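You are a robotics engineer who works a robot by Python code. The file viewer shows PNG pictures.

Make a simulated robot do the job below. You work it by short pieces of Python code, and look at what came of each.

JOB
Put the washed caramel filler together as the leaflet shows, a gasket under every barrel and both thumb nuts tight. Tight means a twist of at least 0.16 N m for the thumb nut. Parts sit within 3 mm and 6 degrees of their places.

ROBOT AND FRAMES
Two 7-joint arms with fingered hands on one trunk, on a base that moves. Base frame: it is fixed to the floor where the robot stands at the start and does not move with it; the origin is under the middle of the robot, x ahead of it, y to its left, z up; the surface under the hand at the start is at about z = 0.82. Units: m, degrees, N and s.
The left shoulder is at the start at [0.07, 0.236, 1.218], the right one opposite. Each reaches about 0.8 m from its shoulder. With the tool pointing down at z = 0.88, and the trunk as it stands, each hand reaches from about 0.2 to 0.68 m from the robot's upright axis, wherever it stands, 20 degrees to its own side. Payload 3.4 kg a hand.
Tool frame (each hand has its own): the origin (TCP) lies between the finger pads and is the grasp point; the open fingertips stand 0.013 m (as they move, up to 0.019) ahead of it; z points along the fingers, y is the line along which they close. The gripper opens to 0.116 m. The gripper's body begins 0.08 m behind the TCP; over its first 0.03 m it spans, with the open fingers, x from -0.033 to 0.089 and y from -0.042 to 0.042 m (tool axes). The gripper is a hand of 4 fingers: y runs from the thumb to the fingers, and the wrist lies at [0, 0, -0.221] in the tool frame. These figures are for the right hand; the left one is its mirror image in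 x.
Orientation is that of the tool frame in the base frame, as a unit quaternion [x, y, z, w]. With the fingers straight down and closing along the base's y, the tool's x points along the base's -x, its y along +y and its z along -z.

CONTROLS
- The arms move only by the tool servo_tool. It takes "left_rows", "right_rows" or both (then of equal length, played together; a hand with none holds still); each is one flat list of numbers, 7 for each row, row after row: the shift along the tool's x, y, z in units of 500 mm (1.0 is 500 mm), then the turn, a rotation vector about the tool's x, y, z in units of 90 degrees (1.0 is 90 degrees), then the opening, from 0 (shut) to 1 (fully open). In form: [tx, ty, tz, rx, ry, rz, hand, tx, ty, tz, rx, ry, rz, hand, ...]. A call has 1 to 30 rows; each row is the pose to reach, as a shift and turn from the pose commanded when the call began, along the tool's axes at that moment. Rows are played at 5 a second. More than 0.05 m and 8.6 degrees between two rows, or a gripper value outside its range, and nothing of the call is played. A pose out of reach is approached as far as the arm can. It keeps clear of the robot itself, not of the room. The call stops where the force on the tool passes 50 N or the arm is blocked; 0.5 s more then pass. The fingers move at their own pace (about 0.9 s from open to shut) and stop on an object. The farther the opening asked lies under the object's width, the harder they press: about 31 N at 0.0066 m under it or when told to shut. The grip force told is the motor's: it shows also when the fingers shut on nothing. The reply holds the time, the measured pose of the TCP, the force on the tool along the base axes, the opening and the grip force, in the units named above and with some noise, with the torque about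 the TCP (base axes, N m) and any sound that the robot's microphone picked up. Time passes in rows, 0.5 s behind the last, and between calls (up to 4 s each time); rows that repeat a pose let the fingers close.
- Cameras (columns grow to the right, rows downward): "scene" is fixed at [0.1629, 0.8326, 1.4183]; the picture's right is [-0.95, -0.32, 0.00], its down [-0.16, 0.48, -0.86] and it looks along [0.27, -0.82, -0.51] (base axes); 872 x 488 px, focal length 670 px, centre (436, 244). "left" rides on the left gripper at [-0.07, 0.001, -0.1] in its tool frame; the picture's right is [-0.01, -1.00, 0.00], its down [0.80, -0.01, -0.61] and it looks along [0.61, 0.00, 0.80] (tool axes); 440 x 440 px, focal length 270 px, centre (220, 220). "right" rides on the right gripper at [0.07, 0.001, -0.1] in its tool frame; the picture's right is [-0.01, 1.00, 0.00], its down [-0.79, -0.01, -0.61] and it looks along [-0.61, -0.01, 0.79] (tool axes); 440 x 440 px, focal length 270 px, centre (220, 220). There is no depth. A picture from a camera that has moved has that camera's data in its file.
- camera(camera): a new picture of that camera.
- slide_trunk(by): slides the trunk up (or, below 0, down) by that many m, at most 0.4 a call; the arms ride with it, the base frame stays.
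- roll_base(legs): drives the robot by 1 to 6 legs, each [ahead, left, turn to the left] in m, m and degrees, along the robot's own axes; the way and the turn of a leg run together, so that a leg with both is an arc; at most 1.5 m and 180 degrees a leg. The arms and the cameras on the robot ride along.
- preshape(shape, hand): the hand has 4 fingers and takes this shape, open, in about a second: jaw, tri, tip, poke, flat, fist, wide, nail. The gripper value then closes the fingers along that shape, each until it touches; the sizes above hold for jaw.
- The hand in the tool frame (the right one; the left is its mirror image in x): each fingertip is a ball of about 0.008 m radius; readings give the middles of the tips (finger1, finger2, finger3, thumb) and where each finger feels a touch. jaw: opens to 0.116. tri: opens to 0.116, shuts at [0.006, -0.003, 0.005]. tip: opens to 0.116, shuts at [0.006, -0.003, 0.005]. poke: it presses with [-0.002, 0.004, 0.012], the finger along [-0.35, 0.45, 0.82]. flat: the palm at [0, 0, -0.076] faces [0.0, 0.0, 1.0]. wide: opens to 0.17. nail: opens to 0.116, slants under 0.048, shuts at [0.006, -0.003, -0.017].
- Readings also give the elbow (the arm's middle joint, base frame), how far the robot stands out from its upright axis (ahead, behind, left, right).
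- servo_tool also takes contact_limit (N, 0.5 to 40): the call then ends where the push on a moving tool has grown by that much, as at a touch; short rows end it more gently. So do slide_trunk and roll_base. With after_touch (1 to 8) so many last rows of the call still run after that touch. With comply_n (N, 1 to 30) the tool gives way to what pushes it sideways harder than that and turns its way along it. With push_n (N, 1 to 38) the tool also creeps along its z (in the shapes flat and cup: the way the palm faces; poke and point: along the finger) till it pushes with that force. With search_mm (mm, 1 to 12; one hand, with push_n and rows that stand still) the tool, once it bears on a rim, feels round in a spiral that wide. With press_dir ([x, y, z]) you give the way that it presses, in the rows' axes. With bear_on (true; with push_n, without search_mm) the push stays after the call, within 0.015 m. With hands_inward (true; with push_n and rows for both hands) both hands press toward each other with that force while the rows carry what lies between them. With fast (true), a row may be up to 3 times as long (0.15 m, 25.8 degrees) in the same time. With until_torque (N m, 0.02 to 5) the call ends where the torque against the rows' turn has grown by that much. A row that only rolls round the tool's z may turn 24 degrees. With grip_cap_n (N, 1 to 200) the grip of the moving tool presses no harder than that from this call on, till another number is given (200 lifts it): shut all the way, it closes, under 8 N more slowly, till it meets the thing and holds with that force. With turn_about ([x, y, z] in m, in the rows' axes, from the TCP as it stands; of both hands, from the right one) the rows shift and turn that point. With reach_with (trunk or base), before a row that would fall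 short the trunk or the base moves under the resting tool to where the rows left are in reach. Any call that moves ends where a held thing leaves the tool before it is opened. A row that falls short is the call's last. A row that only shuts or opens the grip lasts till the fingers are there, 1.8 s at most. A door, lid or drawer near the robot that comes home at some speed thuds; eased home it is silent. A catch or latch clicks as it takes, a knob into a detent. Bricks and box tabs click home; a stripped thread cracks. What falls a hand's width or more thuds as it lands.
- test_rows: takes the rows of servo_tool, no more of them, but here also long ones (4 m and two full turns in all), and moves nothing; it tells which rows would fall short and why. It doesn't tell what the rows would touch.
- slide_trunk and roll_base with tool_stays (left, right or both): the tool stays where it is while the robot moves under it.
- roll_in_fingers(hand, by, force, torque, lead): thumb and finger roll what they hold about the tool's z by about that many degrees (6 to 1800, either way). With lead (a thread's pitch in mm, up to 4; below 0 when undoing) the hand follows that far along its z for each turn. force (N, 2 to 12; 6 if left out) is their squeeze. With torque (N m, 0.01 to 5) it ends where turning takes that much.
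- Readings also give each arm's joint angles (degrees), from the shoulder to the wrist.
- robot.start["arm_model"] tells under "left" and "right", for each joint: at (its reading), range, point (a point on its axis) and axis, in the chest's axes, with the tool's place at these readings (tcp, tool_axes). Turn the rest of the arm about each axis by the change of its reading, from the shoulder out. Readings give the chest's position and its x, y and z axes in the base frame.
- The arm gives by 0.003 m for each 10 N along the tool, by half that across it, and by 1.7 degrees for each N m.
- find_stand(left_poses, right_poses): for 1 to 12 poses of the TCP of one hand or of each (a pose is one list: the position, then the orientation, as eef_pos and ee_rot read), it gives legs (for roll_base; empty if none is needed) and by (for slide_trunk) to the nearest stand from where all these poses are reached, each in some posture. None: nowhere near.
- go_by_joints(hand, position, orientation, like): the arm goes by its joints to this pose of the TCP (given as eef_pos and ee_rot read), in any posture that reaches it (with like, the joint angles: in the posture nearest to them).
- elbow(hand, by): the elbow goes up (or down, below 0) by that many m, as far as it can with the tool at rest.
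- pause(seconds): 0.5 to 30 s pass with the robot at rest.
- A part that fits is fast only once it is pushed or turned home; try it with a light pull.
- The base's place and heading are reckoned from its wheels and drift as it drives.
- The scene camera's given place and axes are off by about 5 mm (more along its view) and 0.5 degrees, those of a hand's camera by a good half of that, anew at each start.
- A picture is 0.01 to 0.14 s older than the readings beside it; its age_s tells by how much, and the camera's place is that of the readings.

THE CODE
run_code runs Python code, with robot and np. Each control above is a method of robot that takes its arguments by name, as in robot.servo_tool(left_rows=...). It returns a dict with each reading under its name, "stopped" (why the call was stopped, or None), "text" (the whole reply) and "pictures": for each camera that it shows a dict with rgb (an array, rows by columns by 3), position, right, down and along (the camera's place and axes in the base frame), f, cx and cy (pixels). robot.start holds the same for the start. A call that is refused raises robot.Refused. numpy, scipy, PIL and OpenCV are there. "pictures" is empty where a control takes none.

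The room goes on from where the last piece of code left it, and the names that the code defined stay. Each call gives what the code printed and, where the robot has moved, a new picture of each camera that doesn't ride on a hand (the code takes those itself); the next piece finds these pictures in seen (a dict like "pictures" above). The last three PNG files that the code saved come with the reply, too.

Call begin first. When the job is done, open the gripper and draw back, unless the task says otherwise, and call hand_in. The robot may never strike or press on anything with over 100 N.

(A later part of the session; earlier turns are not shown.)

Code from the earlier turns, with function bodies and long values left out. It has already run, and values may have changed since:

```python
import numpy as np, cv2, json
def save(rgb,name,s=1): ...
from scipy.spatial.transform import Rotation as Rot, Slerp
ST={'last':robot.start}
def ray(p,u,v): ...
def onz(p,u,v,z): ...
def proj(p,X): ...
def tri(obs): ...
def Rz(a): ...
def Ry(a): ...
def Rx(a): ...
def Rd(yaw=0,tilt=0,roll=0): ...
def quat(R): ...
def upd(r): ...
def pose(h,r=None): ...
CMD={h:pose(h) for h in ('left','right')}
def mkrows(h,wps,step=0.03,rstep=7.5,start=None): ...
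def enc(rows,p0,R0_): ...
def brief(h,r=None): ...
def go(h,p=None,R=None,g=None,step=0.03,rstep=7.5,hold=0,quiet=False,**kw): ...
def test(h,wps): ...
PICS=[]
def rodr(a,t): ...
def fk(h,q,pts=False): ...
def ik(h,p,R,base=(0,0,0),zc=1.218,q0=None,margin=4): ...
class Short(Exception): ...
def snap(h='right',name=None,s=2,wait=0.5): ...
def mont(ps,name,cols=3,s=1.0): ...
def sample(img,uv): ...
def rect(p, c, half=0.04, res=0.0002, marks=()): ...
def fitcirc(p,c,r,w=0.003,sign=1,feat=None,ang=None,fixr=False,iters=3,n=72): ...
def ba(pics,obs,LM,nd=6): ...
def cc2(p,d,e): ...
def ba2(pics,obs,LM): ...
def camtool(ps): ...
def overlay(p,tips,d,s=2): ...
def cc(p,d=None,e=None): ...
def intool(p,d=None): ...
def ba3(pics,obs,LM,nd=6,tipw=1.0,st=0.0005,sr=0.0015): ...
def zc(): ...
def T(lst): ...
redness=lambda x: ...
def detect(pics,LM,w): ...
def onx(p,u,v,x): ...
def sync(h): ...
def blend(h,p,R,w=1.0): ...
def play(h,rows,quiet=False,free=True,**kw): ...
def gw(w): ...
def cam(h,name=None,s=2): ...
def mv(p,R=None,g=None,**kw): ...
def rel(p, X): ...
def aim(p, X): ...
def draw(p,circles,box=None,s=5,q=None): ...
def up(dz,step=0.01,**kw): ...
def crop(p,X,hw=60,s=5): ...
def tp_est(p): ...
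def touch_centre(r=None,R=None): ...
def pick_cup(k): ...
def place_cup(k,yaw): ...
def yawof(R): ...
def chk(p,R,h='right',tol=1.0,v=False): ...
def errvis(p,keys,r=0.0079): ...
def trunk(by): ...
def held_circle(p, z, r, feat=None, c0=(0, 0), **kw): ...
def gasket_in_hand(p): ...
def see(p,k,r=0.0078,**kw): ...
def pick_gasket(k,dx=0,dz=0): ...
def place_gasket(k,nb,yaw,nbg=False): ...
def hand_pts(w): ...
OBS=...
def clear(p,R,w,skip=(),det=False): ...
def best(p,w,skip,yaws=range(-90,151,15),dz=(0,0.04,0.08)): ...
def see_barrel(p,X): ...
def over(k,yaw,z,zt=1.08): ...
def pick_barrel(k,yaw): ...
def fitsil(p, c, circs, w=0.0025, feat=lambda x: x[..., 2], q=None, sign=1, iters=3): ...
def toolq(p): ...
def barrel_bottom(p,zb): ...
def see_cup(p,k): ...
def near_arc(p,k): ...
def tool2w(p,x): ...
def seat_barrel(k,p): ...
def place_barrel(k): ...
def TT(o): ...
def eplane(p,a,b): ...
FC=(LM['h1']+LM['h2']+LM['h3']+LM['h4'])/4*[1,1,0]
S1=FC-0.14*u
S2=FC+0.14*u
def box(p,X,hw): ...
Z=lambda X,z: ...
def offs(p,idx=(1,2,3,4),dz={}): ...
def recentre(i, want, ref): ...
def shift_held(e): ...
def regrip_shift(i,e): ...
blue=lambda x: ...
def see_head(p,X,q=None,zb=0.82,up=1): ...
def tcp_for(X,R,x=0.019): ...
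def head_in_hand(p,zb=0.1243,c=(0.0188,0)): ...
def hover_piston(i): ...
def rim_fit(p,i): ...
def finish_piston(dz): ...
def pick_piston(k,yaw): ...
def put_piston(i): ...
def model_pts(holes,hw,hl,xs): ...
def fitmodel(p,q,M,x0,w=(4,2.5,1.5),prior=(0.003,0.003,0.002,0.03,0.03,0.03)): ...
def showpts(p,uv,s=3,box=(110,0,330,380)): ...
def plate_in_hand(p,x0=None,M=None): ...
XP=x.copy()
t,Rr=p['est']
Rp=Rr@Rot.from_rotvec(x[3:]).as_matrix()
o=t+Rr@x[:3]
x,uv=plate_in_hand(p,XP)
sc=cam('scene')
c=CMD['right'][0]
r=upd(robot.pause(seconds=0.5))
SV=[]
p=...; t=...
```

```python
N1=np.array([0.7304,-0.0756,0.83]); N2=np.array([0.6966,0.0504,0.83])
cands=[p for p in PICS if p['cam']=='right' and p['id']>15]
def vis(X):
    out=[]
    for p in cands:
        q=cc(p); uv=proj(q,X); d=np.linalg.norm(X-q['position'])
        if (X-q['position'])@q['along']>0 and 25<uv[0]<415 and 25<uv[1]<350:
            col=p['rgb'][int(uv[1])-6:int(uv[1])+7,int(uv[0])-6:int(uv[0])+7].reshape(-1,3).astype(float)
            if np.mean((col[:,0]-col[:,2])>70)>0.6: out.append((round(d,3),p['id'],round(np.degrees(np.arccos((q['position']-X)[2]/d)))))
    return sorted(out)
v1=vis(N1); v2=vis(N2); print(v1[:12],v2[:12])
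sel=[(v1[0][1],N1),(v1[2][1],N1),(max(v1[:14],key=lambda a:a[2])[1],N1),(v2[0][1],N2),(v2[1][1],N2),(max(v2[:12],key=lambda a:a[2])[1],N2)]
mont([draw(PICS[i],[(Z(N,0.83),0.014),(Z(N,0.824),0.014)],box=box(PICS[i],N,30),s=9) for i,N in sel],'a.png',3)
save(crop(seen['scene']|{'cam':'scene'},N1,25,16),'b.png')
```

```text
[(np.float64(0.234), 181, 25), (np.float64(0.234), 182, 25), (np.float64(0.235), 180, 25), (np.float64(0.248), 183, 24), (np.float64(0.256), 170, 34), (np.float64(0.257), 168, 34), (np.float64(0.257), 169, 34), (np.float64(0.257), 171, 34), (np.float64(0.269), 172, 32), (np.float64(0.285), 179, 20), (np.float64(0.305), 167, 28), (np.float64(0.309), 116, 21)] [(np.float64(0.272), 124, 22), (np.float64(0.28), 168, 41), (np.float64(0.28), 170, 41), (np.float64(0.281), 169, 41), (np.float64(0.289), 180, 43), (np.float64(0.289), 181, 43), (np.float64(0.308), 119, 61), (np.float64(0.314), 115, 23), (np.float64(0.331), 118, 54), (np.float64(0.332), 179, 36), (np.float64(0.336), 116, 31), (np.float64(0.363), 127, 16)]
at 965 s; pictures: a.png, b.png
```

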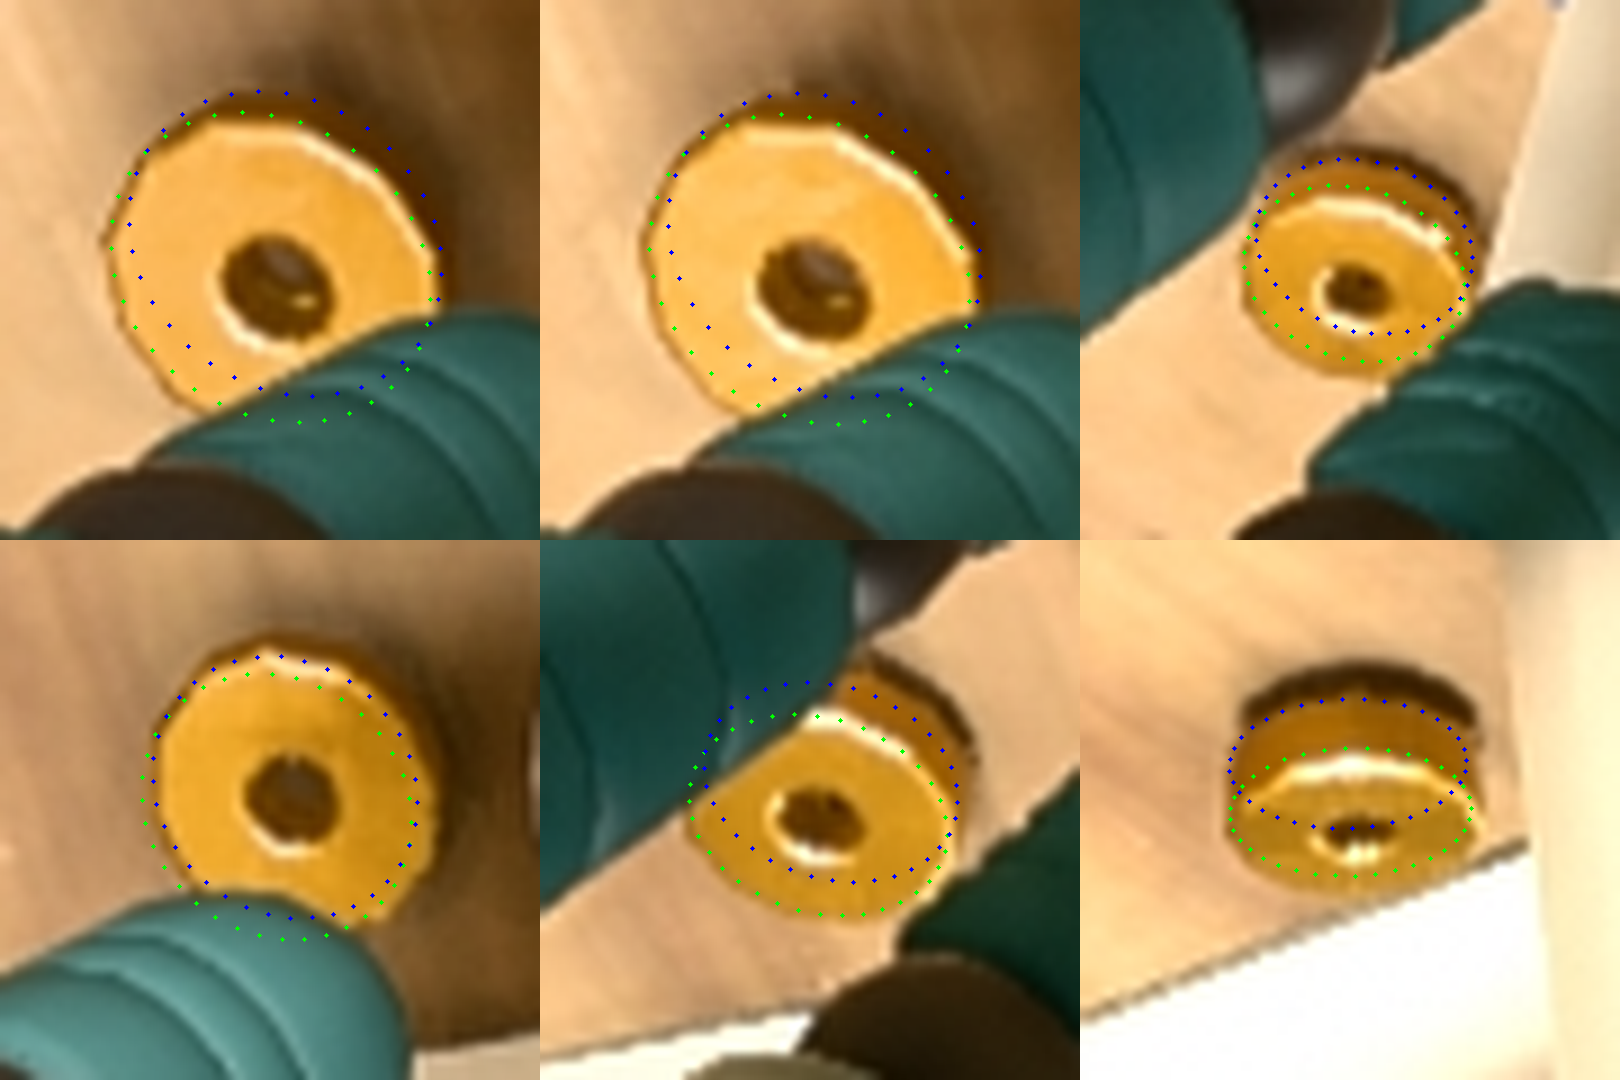

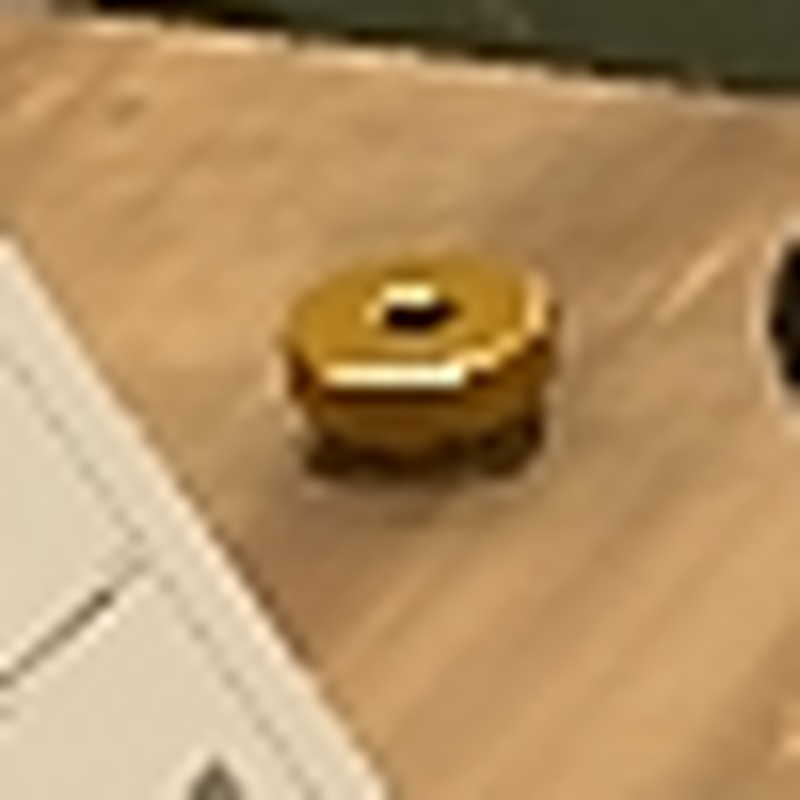

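```python
def pinch_pose(N,yaw,tilt,zb=0.829):
    R=Rd(yaw,-tilt); return Z(N,zb)-R@np.array([0.019,0,0.0045]),R
print(pinch_pose(N2,90,25))
base=ST['last']['robot x, y, heading']
for nm,N,yaws in(('N2',N2,(50,60,70,80,90,100)),('N1',N1,(-10,20,45))):
  for yaw in yaws:
    for tilt in(15,25,35):
        p_,R=pinch_pose(N,yaw,tilt); out=[]
        for z_ in(1.2,1.15):
            q,e=ik('right',p_,R,base,z_,q0=[80,40,-95,60,85,-60,-50-yaw],margin=2.5); out.append((np.round(q).astype(int).tolist(),round(e,1)))
        print(nm,yaw,tilt,clear(p_,R,0.04),out)
```

```text
(array([0.6966, 0.0657, 0.8411]), array([[-0.    , -1.    ,  0.    ],
       [-0.9063,  0.    ,  0.4226],
       [-0.4226,  0.    , -0.9063]]))
N2 50 15 (-5, 'leaf') [([74, 35, -89, 39, 96, -62, -123], np.float64(0.0)), ([79, 39, -89, 47, 95, -67, -119], np.float64(0.0))]
N2 50 25 (-5, 'leaf') [([70, 45, -86, 53, 99, -52, -123], np.float64(0.0)), ([76, 49, -87, 59, 98, -56, -118], np.float64(0.0))]
N2 50 35 (-7, 'leaf') [([64, 51, -81, 60, 103, -42, -128], np.float64(0.0)), ([71, 56, -84, 67, 102, -46, -122], np.float64(0.0))]
N2 60 15 (-5, 'leaf') [([73, 33, -87, 34, 98, -65, -137], np.float64(0.0)), ([79, 38, -88, 43, 97, -69, -131], np.float64(0.0))]
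N2 60 25 (-7, 'leaf') [([69, 42, -83, 46, 103, -57, -139], np.float64(0.0)), ([75, 46, -84, 53, 102, -61, -133], np.float64(0.0))]
N2 60 35 (-8, 'leaf') [([63, 48, -76, 52, 109, -50, -146], np.float64(0.0)), ([69, 52, -79, 59, 108, -53, -139], np.float64(0.0))]
N2 70 15 (-8, 'leaf') [([73, 29, -85, 27, 99, -68, -151], np.float64(0.0)), ([78, 35, -86, 39, 99, -72, -144], np.float64(0.0))]
N2 70 25 (-8, 'leaf') [([69, 37, -80, 37, 105, -63, -154], np.float64(0.0)), ([74, 43, -82, 46, 105, -66, -148], np.float64(0.0))]
N2 70 35 (-10, 'leaf') [([63, 42, -72, 40, 111, -60, -162], np.float64(0.0)), ([69, 48, -76, 49, 112, -62, -155], np.float64(0.0))]
N2 80 15 (-10, 'leaf') [([74, 21, -87, 11, 105, -72, -169], np.float64(0.8)), ([78, 32, -85, 32, 100, -75, -158], np.float64(0.0))]
N2 80 25 (-11, 'leaf') [([66, 30, -59, 24, 90, -73, -169], np.float64(1.8)), ([75, 38, -79, 36, 106, -72, -163], np.float64(0.0))]
N2 80 35 (-5, 'leaf') [([57, 36, -45, 36, 90, -72, -169], np.float64(12.5)), ([68, 40, -66, 35, 107, -73, -169], np.float64(0.0))]
N2 90 15 (-13, 'leaf') [([70, 29, -73, 28, 90, -74, -169], np.float64(11.7)), ([75, 29, -73, 27, 90, -80, -169], np.float64(2.3))]
N2 90 25 (-5, 'leaf') [([64, 36, -61, 37, 90, -74, -169], np.float64(23.8)), ([69, 36, -60, 36, 90, -80, -169], np.float64(12.6))]
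N2 90 35 (2, 'leaf') [([56, 39, -47, 44, 90, -75, -169], np.float64(40.5)), ([60, 39, -46, 43, 90, -81, -169], np.float64(27.1))]
N2 100 15 (-5, 'leaf') [([70, 35, -76, 42, 90, -74, -169], np.float64(31.6)), ([74, 36, -74, 42, 90, -80, -169], np.float64(22.7))]
N2 100 25 (2, 'leaf') [([63, 40, -64, 47, 90, -75, -169], np.float64(50.1)), ([67, 40, -61, 47, 90, -81, -169], np.float64(39.4))]
N2 100 35 (8, 'leaf') [([56, 41, -50, 51, 90, -77, -169], np.float64(70.3)), ([59, 42, -47, 51, 90, -83, -169], np.float64(57.5))]
N1 -10 15 (106, 'leaf') [([74, 29, -87, 11, 90, -59, -82], np.float64(6.7)), ([80, 35, -91, 22, 90, -65, -76], np.float64(0.0))]
N1 -10 25 (101, 'leaf') [([75, 46, -97, 46, 82, -48, -58], np.float64(0.0)), ([81, 51, -97, 53, 80, -54, -56], np.float64(0.0))]
N1 -10 35 (97, 'leaf') [([75, 54, -101, 62, 64, -39, -38], np.float64(0.0)), ([80, 58, -99, 68, 64, -46, -40], np.float64(0.0))]
N1 20 15 (109, 'leaf') [([74, 31, -93, 11, 106, -60, -117], np.float64(10.8)), ([80, 31, -93, 11, 104, -66, -117], np.float64(2.0))]
N1 20 25 (109, 'leaf') [([70, 47, -86, 38, 97, -49, -107], np.float64(0.0)), ([76, 52, -88, 47, 95, -53, -102], np.float64(0.0))]
N1 20 35 (108, 'leaf') [([67, 56, -87, 54, 96, -35, -102], np.float64(0.0)), ([73, 61, -89, 61, 93, -40, -97], np.float64(0.0))]
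N1 45 15 (102, 'leaf') [([72, 32, -75, 11, 94, -65, -145], np.float64(20.2)), ([80, 32, -94, 11, 110, -69, -144], np.float64(11.6))]
N1 45 25 (104, 'leaf') [([69, 34, -66, 11, 98, -62, -153], np.float64(6.3)), ([74, 42, -78, 25, 104, -64, -144], np.float64(0.0))]
N1 45 35 (107, 'leaf') [([63, 44, -69, 25, 113, -55, -155], np.float64(0.0)), ([68, 53, -73, 39, 111, -56, -145], np.float64(0.0))]
at 965 s; pictures: none, as the robot has not moved
```

```python
def pinch_pose(N,yaw,tilt,side=1,zb=0.829):
    R=Rd(yaw,-tilt*side); return Z(N,zb)-R@np.array([0.019*side,0,0.0045]),R
def low(p_,R,w):
    H=hand_pts(w); X=H[:,:3]@R.T+p_; m=np.abs(H[:,2]-0.0045)>0.008; return round(1000*((X[:,2]-H[:,3])[m].min()-0.82))
for side,yaws in((-1,(-130,-115,-100,-85)),(1,(40,55,70))):
  for yaw in yaws:
    for tilt in(35,45,55):
        p_,R=pinch_pose(N2,yaw,tilt,side); out=[]
        for z_ in(1.15,):
            q,e=ik('right',p_,R,base,z_,q0=[80,40,-95,60,85,-60,-50-yaw],margin=2.5); out.append((np.round(q).astype(int).tolist(),round(e,1)))
        print(side,yaw,tilt,clear(p_,R,0.038),low(p_,R,0.038),out)
```

```text
-1 -130 35 (-7, 'leaf') 9 [([71, 56, -84, 67, 102, -46, 58], np.float64(0.0))]
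-1 -130 45 (-9, 'leaf') 7 [([63, 60, -78, 71, 110, -36, 49], np.float64(0.0))]
-1 -130 55 (-10, 'leaf') 6 [([52, 62, -68, 73, 123, -30, 32], np.float64(0.0))]
-1 -115 35 (-8, 'leaf') 9 [([69, 50, -77, 55, 111, -57, 33], np.float64(0.0))]
-1 -115 45 (-8, 'leaf') 7 [([61, 53, -69, 56, 119, -53, 23], np.float64(0.0))]
-1 -115 55 (-1, 'leaf') 6 [([50, 53, -55, 55, 125, -53, 12], np.float64(0.0))]
-1 -100 35 (-5, 'leaf') 9 [([70, 40, -73, 35, 113, -71, 10], np.float64(0.0))]
-1 -100 45 (3, 'leaf') 7 [([66, 40, -66, 29, 120, -73, 1], np.float64(0.0))]
-1 -100 55 (9, 'leaf') 6 [([65, 32, -38, 11, 105, -81, -11], np.float64(1.8))]
-1 -85 35 (0, 'leaf') 9 [([74, 28, -67, 11, 107, -84, -12], np.float64(13.7))]
-1 -85 45 (11, 'leaf') 7 [([71, 30, -57, 11, 108, -86, -16], np.float64(24.0))]
-1 -85 55 (17, 'leaf') 6 [([68, 32, -57, 11, 119, -88, -19], np.float64(36.2))]
1 40 35 (-6, 'leaf') 9 [([74, 57, -89, 73, 93, -41, -103], np.float64(0.0))]
1 40 45 (-8, 'leaf') 7 [([69, 63, -87, 79, 96, -28, -106], np.float64(0.0))]
1 40 55 (-10, 'leaf') 6 [([58, 66, -79, 81, 105, -17, -119], np.float64(0.0))]
1 55 35 (-7, 'leaf') 9 [([70, 54, -81, 63, 106, -49, -131], np.float64(0.0))]
1 55 45 (-7, 'leaf') 7 [([62, 58, -75, 67, 115, -42, -141], np.float64(0.0))]
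1 55 55 (-8, 'leaf') 6 [([48, 59, -60, 68, 123, -38, -155], np.float64(0.0))]
1 70 35 (-10, 'leaf') 9 [([69, 48, -76, 49, 112, -62, -155], np.float64(0.0))]
1 70 45 (-4, 'leaf') 7 [([61, 49, -65, 49, 118, -60, -163], np.float64(0.0))]
1 70 55 (3, 'leaf') 6 [([43, 40, -22, 46, 97, -71, -169], np.float64(0.0))]
at 965 s; pictures: none, as the robot has not moved
```

```python
def hook_pose(N,yaw,z=0.834,gap=0.017): R=Rd(yaw); return Z(N,z)+R@np.array([0,gap-0.066,0]),R
for nm,N,yaw in(('N2',N2,0),('N2',N2,-15),('N1',N1,-90)):
    p_,R=hook_pose(N,yaw)
    print(nm,p_,[clear(p_+[0,0,dz],R,0.116) for dz in(0,0.03,0.06,0.1,0.15)],[(np.round(q).astype(int).tolist(),round(e,1)) for q,e in [ik('right',p_,R,base,z_,q0=[80,40,-95,60,85,-60,-50-yaw],margin=2.5) for z_ in(1.2,1.16)]])
mv([0.40,0.33,1.12],Rd(-45),quiet=True)
mv([0.55,0.0,1.10],Rd(-15),1.0,quiet=True)
trunk(1.17-zc())
```

```text
N2 [0.6966 0.0014 0.834 ] [(22, 'leaf'), (10, 'leaf'), (3, 'leaf'), (4, 'leaf'), (6, 'leaf')] [([76, 22, -97, 11, 100, -74, -86], np.float64(5.8)), ([79, 27, -91, 19, 92, -79, -82], np.float64(0.0))]
N2 [0.6839 0.0031 0.834 ] [(20, 'leaf'), (10, 'leaf'), (1, 'leaf'), (0, 'leaf'), (6, 'leaf')] [([75, 30, -92, 27, 93, -74, -63], np.float64(0.0)), ([80, 35, -95, 37, 93, -78, -58], np.float64(0.0))]
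N1 [ 0.6814 -0.0756  0.834 ] [(63, 'leaf'), (64, 'leaf'), (66, 'leaf'), (69, 'leaf'), (81, 'leaf')] [([74, 33, -90, 18, 94, -75, 0], np.float64(0.0)), ([79, 41, -92, 32, 93, -78, 7], np.float64(0.0))]
r t=972 p=[ 0.549 -0.002  0.989] yaw=-14.8 z=[ 0.002  0.004 -1.   ] F=[-0.2, -1.7, -0.3] M=[-0.01, 0.02, -0.01] w=0.1161 f=0.1 stop=None
[0.003, 0.224, 1.1697] None
at 972 s; pictures: scene
```

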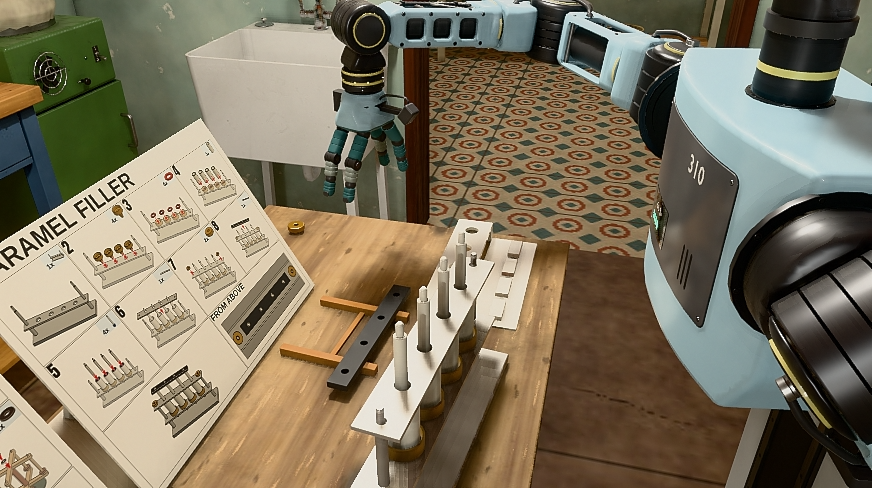

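```python
def see_nut(p,X,zt=0.832,q=None,up=1):
    q=q or cc(p); X=Z(X,zt); a=np.degrees(np.arctan2(*(X-q['position'])[[1,0]]))
    return fitsil(p,X,[(-0.0007*up,0.0141,a-85,a+85),(-0.007*up,0.0141,a+100,a+260)],feat=lambda x:(x[...,2]+8)/(x[...,0]+8)*255,q=q,w=0.003)
p_,R=hook_pose(N1,-90)
mv([0.62,-0.06,0.96],R,quiet=True)
mv(Z(p_,0.88),quiet=True)
p=snap(); f=see_nut(p,N1); print(f,aim(p,f['c'])-N1); g2=fitcirc(p,f['c'],0.0046,w=0.002); print(g2)
save(p['rgb'],'a.png',2); save(draw(p,[(f['c'],0.0141),(f['c'],0.0045),(f['c']-[0,0,0.007],0.0141)],box=box(p,f['c'],35),s=10),'b.png')
```

```text
{'c': array([ 0.7314, -0.0753,  0.832 ]), 'inl': 0.4} [0.0009 0.0003 0.0022]
{'c': array([ 0.7307, -0.0761,  0.832 ]), 'r': np.float64(0.004818723328022293), 'uv': array([306.7388, 157.5027]), 'inl': 0.7777777777777778}
at 978 s; pictures: scene, a.png, b.png
```

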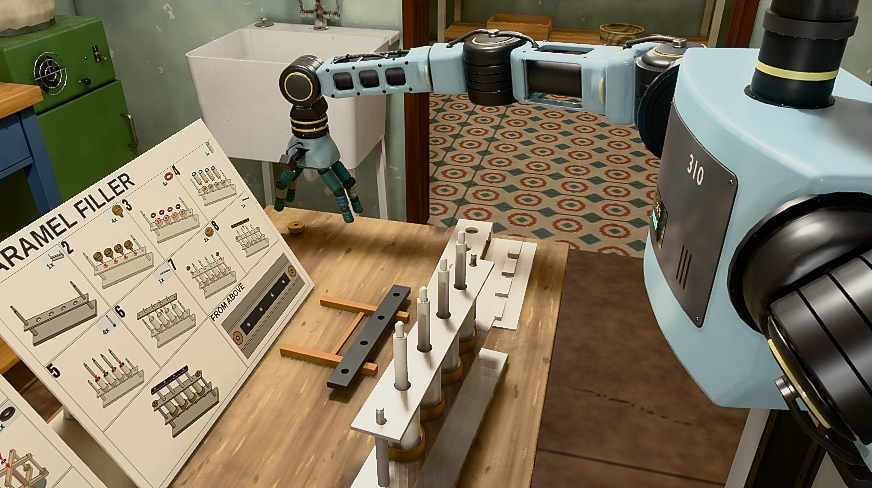

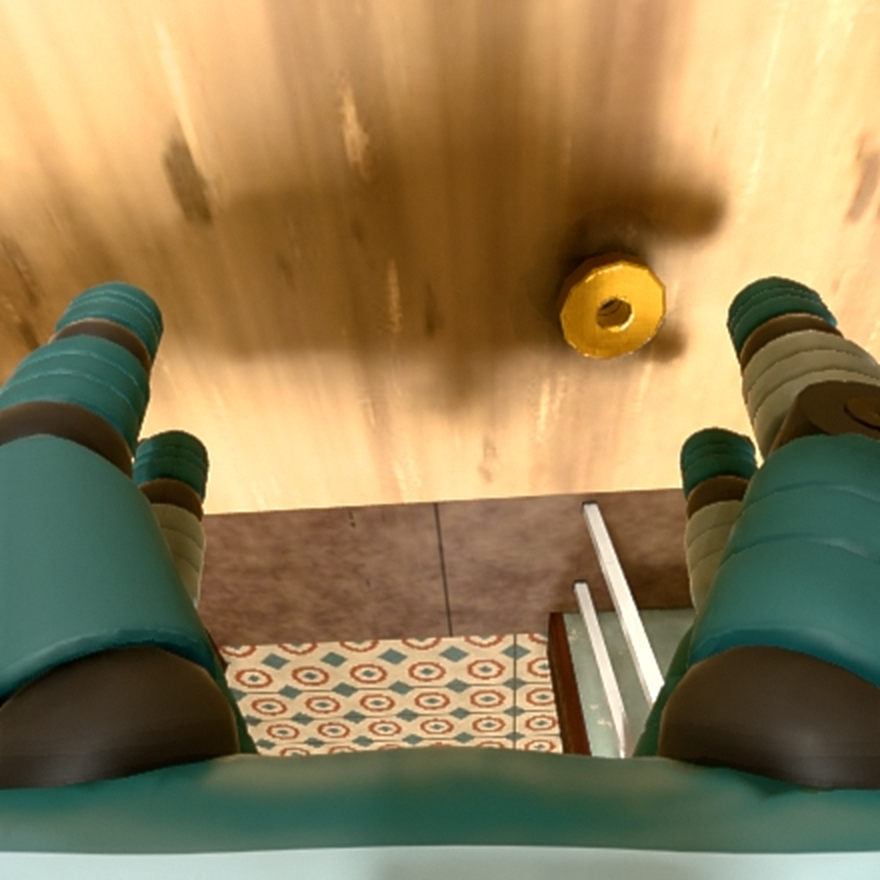

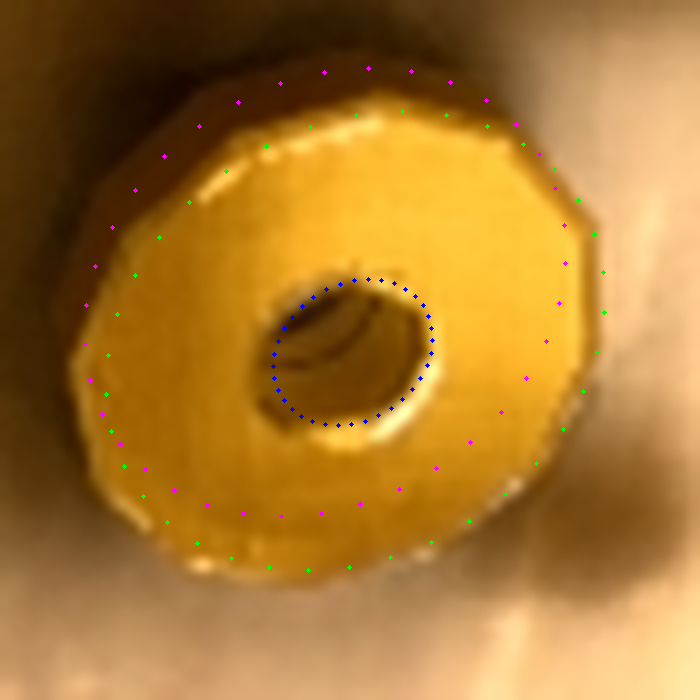

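```python
def see_nut(p,X,zt=0.832,q=None,up=1):
    q=q or cc(p); X=Z(X,zt); a=np.degrees(np.arctan2(*(X-q['position'])[[1,0]]))
    return fitsil(p,X,[(-0.0005*up,0.0147,a-100,a+100),(0,0.0143,a+110,a+250)],feat=lambda x:-(x[...,0]-x[...,2]),q=q,w=0.003)
f=see_nut(p,N1); t=aim(p,f['c']); print(f,t-N1)
p_,R=hook_pose(t,-90,gap=0.018)
r=mv(Z(p_,0.845),step=0.006,quiet=True,contact_limit=3); assert not r['stopped']
r=mv(Z(p_,0.8345),step=0.0015,contact_limit=2)
if r['stopped']: up(0.001)
pa=snap()
r=mv(CMD['right'][0]+[-0.085,0,0],step=0.003,contact_limit=4)
pb=snap()
mv(CMD['right'][0]+[0.004,0,0],quiet=True); up(0.04,0.01,quiet=True); pc=snap()
mont([pa,pb,pc],'a.png',3,1.5)
```

```text
{'c': array([ 0.7303, -0.0755,  0.832 ]), 'inl': 0.64} [-0.0003  0.0002  0.0022]
r t=982 p=[ 0.6824 -0.0749  0.8336] yaw=-90.0 z=[-0.008  0.    -1.   ] F=[0.7, -0.9, -0.1] M=[-0.01, 0.0, 0.01] w=0.1161 f=0.1 stop=None
r t=988 p=[ 0.5983 -0.0745  0.8332] yaw=-90.0 z=[-0.004 -0.001 -1.   ] F=[-0.6, 0.8, -0.1] M=[0.01, -0.03, 0.01] w=0.1156 f=0.0 stop=None
at 991 s; pictures: scene, a.png
```

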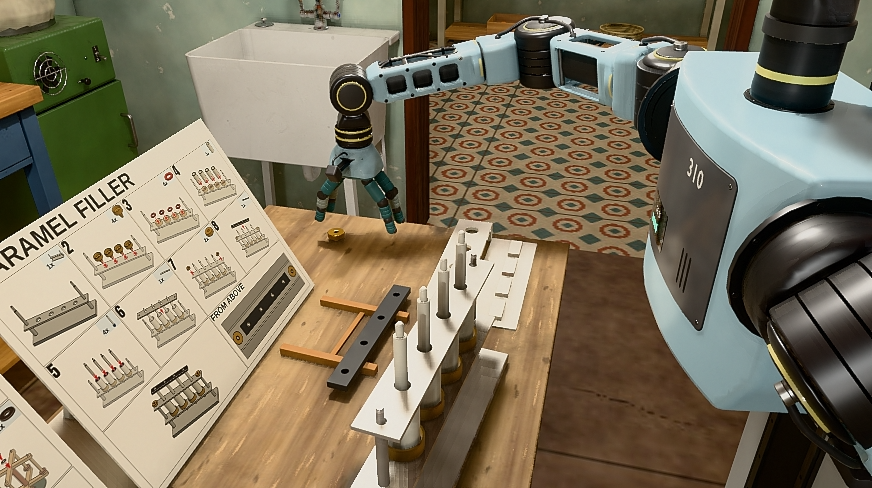

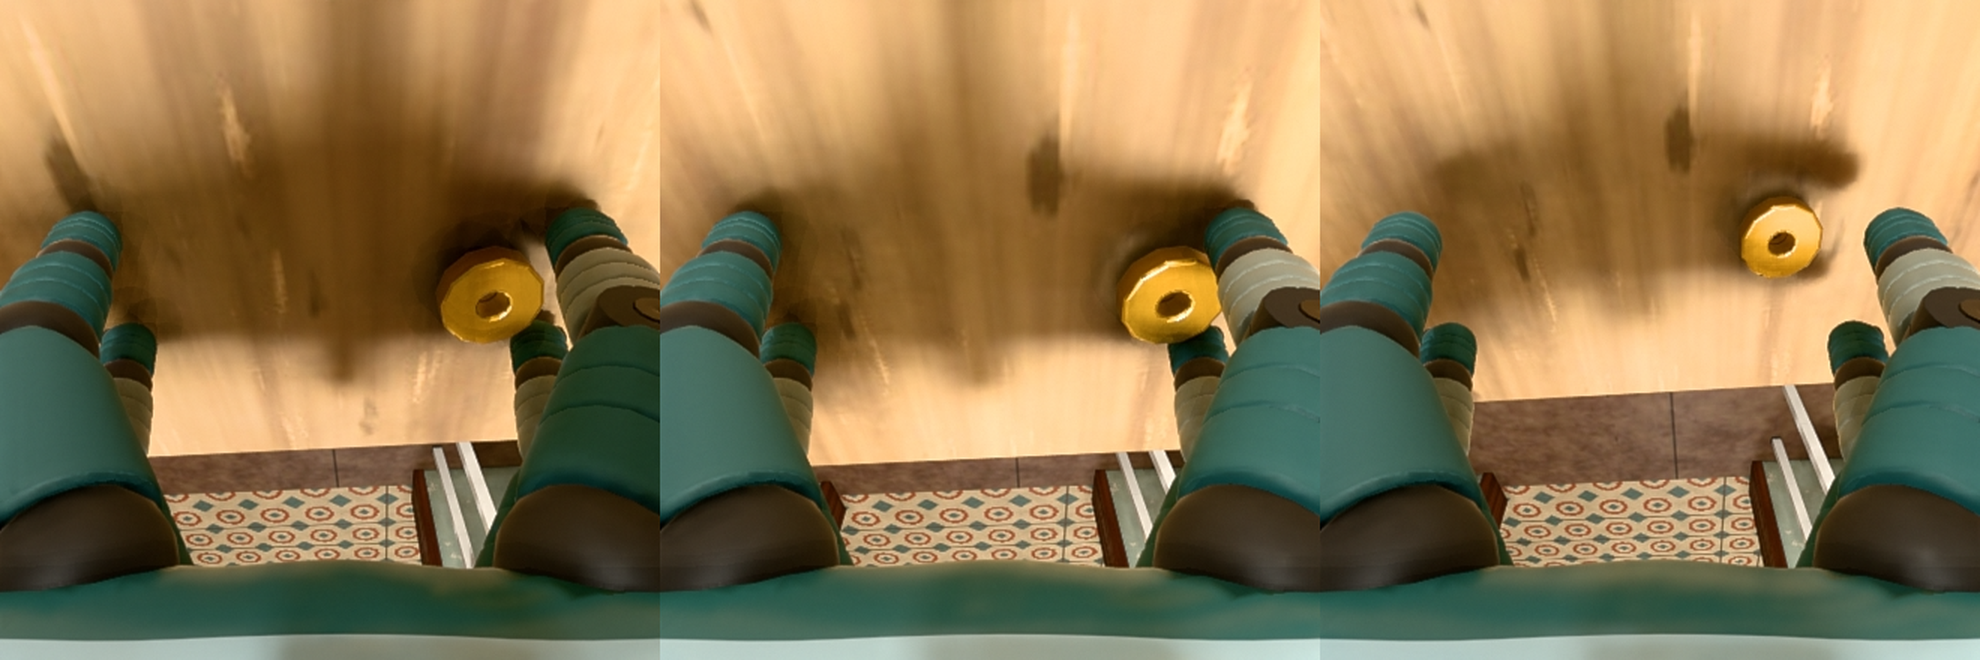

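```python
f=see_nut(pc,[0.651,-0.075]); t=aim(pc,f['c']); print(f)
p_,R=hook_pose(t,-90,gap=0.018)
r=mv(Z(p_,0.845),step=0.006,quiet=True,contact_limit=3); assert not r['stopped']
r=mv(Z(p_,0.8345),step=0.0015,contact_limit=2,quiet=True); assert not r['stopped']
r=mv(CMD['right'][0]+[-0.07,0,0],step=0.004,contact_limit=4,quiet=True)
mv(CMD['right'][0]+[0.004,0,0],quiet=True); up(0.04,0.01,quiet=True); pc=snap()
f=see_nut(pc,t+[-0.065,0,0]); print(f); N1=f['c']
mv([0.60,-0.05,0.90],Rd(-8),quiet=True)
p_,R=hook_pose(N2,-8)
mv(Z(p_,0.885)+[0,-0.03,0],quiet=True)
print(clear(*CMD['right'],0.116))
p=snap('right','a.png'); f=see_nut(p,N2); print(f,aim(p,f['c'])-N2)
```

```text
{'c': array([ 0.65  , -0.0758,  0.832 ]), 'inl': 0.59}
{'c': array([ 0.5856, -0.0772,  0.832 ]), 'inl': 0.51}
(31, 'leaf')
{'c': array([0.6939, 0.0492, 0.832 ]), 'inl': 0.57} [-0.0028 -0.001   0.0015]
at 1007 s; pictures: scene, a.png
```

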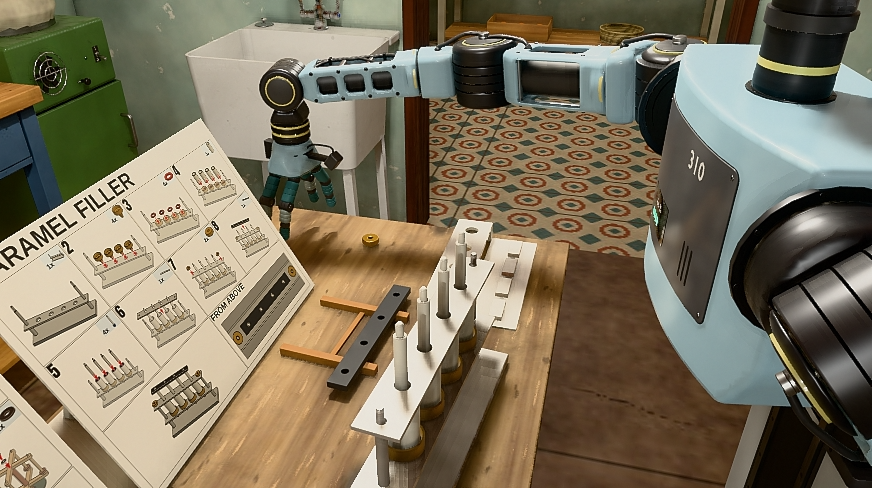

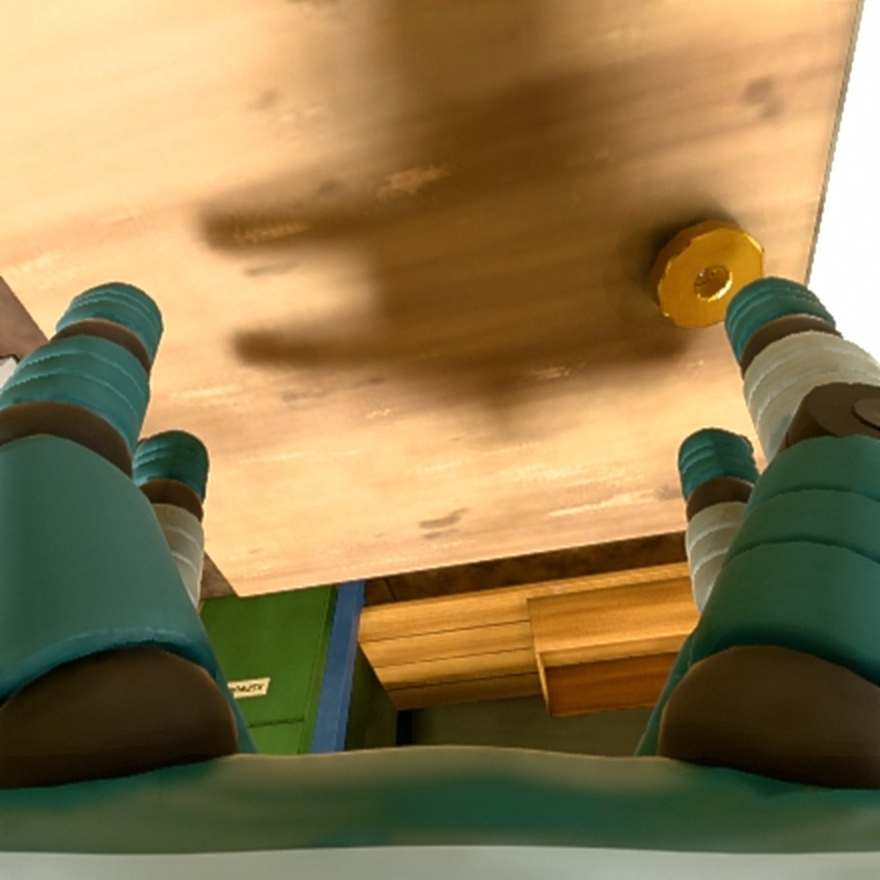

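```python
t=aim(p,f['c']); p_,R=hook_pose(t,-8,gap=0.017); print(clear(Z(p_,0.849),R,0.116),clear(p_,R,0.116))
r=mv(Z(CMD['right'][0],0.849),step=0.008,quiet=True,contact_limit=3); assert not r['stopped']
r=mv(Z(p_,0.849),step=0.003,quiet=True,contact_limit=2); assert not r['stopped']
r=mv(Z(p_,0.8345),step=0.0015,contact_limit=2); assert not r['stopped']
pa=snap()
r=mv(CMD['right'][0]+[-0.022,-0.062,0],step=0.003,contact_limit=4)
pb=snap()
mv(CMD['right'][0]+[0.001,0.004,0],quiet=True); up(0.04,0.01,quiet=True); pc=snap()
f=see_nut(pc,t+[-0.021,-0.058,0]); print(f); N2=f['c']
mont([pa,pb,pc],'a.png',3,1.5)
```

```text
(15, 'leaf') (20, 'leaf')
r t=1014 p=[0.6878 0.0009 0.8347] yaw=-8.3 z=[ 0.006  0.002 -1.   ] F=[-0.3, 0.0, -0.3] M=[0.03, 0.0, 0.03] w=0.1156 f=0.1 stop=None
r t=1019 p=[ 0.666  -0.0623  0.835 ] yaw=-8.1 z=[ 0.008 -0.001 -1.   ] F=[0.0, -0.1, -0.2] M=[0.02, 0.0, -0.01] w=0.1156 f=0.1 stop=None
{'c': array([ 0.6737, -0.0098,  0.832 ]), 'inl': 0.51}
at 1022 s; pictures: scene, a.png
```

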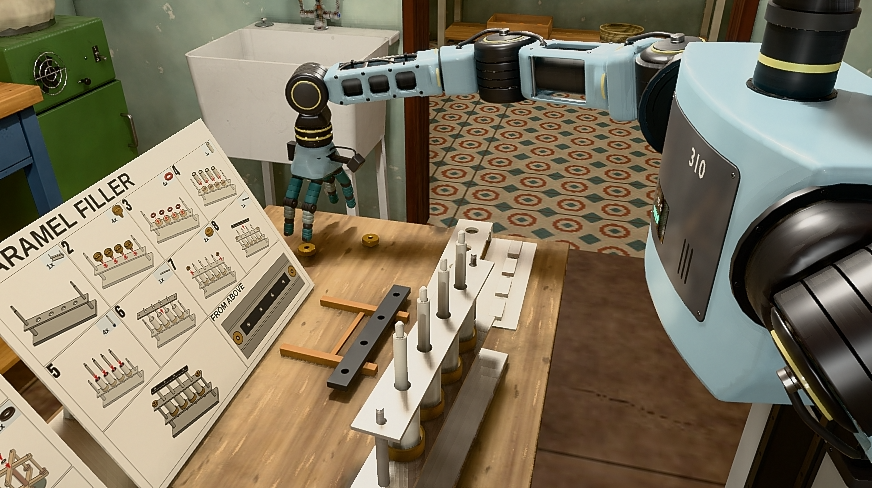

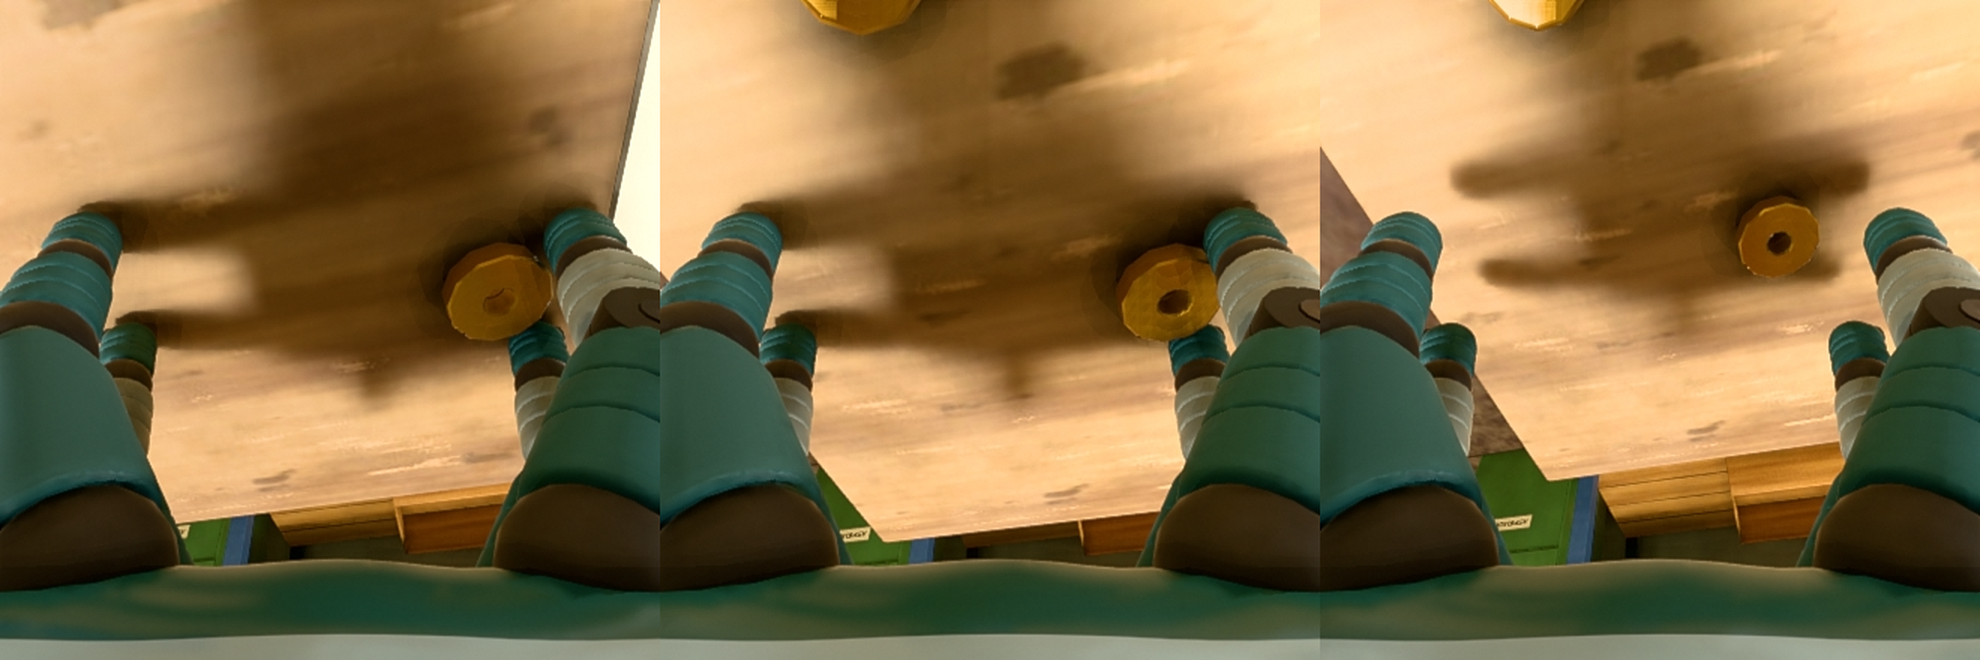

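```python
import inspect
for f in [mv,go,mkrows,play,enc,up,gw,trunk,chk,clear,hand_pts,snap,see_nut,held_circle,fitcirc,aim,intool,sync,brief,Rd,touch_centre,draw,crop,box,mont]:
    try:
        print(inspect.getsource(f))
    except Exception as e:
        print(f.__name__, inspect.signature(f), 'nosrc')
brief('right')
p=snap('right','r0')
```

```text
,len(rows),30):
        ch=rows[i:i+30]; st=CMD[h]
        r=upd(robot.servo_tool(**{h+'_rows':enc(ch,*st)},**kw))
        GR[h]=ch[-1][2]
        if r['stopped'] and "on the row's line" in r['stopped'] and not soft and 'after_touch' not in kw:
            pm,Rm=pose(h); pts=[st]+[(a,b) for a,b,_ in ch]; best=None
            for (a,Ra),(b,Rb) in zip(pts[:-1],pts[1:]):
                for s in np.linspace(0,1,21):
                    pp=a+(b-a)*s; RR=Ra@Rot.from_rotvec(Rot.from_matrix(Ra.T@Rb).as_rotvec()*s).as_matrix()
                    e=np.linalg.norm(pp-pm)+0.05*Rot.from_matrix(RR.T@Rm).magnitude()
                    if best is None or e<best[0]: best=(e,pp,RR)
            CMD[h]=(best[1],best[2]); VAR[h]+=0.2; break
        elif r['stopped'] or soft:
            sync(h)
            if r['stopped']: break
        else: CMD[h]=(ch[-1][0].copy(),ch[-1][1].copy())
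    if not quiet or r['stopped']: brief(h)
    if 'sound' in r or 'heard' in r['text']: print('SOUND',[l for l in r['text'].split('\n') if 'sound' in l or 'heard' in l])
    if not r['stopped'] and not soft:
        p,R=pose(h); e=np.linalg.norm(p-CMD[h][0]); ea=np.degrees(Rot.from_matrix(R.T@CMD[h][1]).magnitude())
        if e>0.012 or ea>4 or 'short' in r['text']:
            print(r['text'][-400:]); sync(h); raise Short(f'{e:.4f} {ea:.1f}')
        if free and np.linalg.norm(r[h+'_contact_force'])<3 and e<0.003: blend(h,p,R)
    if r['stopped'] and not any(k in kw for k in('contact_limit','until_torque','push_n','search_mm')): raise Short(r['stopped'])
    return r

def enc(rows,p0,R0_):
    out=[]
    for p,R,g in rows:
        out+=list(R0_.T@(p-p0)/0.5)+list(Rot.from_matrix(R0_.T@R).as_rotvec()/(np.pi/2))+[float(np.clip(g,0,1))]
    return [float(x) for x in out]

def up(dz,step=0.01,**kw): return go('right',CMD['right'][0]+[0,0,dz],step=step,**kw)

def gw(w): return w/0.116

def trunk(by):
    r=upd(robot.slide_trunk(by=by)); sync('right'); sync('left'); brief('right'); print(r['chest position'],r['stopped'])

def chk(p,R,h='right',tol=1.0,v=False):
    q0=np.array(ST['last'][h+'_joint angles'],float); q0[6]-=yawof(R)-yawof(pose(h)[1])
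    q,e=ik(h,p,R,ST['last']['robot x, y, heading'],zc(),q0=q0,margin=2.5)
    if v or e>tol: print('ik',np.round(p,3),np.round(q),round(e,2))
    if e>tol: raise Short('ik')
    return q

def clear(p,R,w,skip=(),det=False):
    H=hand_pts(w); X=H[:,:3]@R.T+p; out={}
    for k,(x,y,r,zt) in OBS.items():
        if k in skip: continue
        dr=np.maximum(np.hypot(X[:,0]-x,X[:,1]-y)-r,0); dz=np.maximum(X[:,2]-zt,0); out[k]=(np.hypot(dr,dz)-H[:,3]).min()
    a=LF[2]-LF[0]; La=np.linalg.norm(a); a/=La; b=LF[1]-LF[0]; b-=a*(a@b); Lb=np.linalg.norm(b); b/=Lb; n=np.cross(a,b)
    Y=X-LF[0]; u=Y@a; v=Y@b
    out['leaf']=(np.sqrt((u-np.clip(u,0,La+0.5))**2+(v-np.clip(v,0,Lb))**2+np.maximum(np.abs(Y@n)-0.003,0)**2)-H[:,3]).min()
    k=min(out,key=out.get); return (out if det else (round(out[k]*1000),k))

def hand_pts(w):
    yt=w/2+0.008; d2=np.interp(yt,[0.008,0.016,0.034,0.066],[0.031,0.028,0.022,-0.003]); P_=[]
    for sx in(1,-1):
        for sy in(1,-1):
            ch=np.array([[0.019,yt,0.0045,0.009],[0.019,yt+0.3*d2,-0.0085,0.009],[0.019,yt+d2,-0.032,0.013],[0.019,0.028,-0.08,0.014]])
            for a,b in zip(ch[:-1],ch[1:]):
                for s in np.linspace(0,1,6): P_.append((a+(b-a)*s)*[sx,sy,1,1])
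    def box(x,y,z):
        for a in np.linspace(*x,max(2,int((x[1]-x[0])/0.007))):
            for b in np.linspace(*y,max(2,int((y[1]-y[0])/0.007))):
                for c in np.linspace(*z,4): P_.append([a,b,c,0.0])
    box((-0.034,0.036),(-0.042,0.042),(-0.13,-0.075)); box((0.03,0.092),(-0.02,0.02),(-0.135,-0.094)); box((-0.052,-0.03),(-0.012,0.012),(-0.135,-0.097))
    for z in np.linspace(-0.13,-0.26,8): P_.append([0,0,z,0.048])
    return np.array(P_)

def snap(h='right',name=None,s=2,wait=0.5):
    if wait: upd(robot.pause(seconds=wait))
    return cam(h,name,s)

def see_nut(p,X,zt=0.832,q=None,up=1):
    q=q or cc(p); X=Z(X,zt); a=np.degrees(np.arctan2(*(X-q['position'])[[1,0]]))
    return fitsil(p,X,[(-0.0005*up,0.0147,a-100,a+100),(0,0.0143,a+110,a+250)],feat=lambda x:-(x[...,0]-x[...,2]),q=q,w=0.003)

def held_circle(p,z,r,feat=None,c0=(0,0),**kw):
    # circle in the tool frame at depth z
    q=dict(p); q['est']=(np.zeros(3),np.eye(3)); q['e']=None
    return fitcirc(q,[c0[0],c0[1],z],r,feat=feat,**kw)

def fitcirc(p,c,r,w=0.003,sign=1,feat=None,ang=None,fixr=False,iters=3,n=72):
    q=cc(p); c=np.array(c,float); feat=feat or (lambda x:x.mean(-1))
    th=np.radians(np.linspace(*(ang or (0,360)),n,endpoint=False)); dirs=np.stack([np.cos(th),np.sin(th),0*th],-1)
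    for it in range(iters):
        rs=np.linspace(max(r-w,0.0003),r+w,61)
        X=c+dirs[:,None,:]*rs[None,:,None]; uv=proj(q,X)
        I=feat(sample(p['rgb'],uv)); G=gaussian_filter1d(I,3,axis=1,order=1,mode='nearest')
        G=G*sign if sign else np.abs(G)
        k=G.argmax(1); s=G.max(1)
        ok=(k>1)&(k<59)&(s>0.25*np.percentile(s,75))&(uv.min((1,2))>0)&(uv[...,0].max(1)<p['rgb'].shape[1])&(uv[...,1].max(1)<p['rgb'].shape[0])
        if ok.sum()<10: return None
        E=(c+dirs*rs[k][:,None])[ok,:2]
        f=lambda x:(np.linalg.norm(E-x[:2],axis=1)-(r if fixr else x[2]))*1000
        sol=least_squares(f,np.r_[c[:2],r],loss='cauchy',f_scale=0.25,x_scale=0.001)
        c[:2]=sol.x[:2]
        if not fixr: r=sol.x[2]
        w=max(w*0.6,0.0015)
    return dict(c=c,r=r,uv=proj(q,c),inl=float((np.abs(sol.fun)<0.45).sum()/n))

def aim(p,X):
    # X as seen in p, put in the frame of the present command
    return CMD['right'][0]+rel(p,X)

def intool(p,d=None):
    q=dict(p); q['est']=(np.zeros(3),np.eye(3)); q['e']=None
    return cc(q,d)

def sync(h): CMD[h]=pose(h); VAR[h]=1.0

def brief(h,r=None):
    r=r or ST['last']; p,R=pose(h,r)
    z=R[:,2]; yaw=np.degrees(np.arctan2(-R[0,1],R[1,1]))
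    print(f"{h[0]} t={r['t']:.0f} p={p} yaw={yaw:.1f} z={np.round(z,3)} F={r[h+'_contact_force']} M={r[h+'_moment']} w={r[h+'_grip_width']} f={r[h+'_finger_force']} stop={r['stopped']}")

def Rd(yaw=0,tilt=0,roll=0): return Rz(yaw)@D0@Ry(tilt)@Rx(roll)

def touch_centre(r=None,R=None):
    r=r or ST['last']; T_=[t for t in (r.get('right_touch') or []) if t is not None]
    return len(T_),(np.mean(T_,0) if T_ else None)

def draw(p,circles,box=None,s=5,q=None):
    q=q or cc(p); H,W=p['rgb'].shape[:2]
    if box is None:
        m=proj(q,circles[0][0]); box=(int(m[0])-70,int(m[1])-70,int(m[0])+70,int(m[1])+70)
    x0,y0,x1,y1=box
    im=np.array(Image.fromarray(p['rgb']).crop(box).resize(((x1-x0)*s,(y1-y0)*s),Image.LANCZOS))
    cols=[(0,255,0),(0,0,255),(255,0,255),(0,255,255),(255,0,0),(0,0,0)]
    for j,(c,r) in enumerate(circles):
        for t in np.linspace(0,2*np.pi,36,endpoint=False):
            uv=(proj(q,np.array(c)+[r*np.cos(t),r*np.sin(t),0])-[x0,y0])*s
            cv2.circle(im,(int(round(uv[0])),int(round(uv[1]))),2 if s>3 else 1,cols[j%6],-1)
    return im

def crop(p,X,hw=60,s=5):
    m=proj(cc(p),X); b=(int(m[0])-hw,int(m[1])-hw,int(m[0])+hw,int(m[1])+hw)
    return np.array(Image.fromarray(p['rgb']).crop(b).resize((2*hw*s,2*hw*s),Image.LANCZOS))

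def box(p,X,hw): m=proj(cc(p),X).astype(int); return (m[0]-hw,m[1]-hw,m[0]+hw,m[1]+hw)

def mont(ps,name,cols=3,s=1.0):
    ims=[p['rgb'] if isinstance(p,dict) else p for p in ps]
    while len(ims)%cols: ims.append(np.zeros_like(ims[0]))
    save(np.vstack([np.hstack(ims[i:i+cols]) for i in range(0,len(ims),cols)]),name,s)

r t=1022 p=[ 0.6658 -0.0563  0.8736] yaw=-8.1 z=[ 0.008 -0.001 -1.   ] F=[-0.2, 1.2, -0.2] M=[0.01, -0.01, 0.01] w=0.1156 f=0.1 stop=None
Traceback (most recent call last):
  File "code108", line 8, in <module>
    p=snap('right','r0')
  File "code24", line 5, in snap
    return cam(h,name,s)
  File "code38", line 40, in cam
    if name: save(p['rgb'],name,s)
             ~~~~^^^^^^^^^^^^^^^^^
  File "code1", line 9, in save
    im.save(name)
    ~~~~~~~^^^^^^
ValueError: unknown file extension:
at 1023 s; pictures: scene
```

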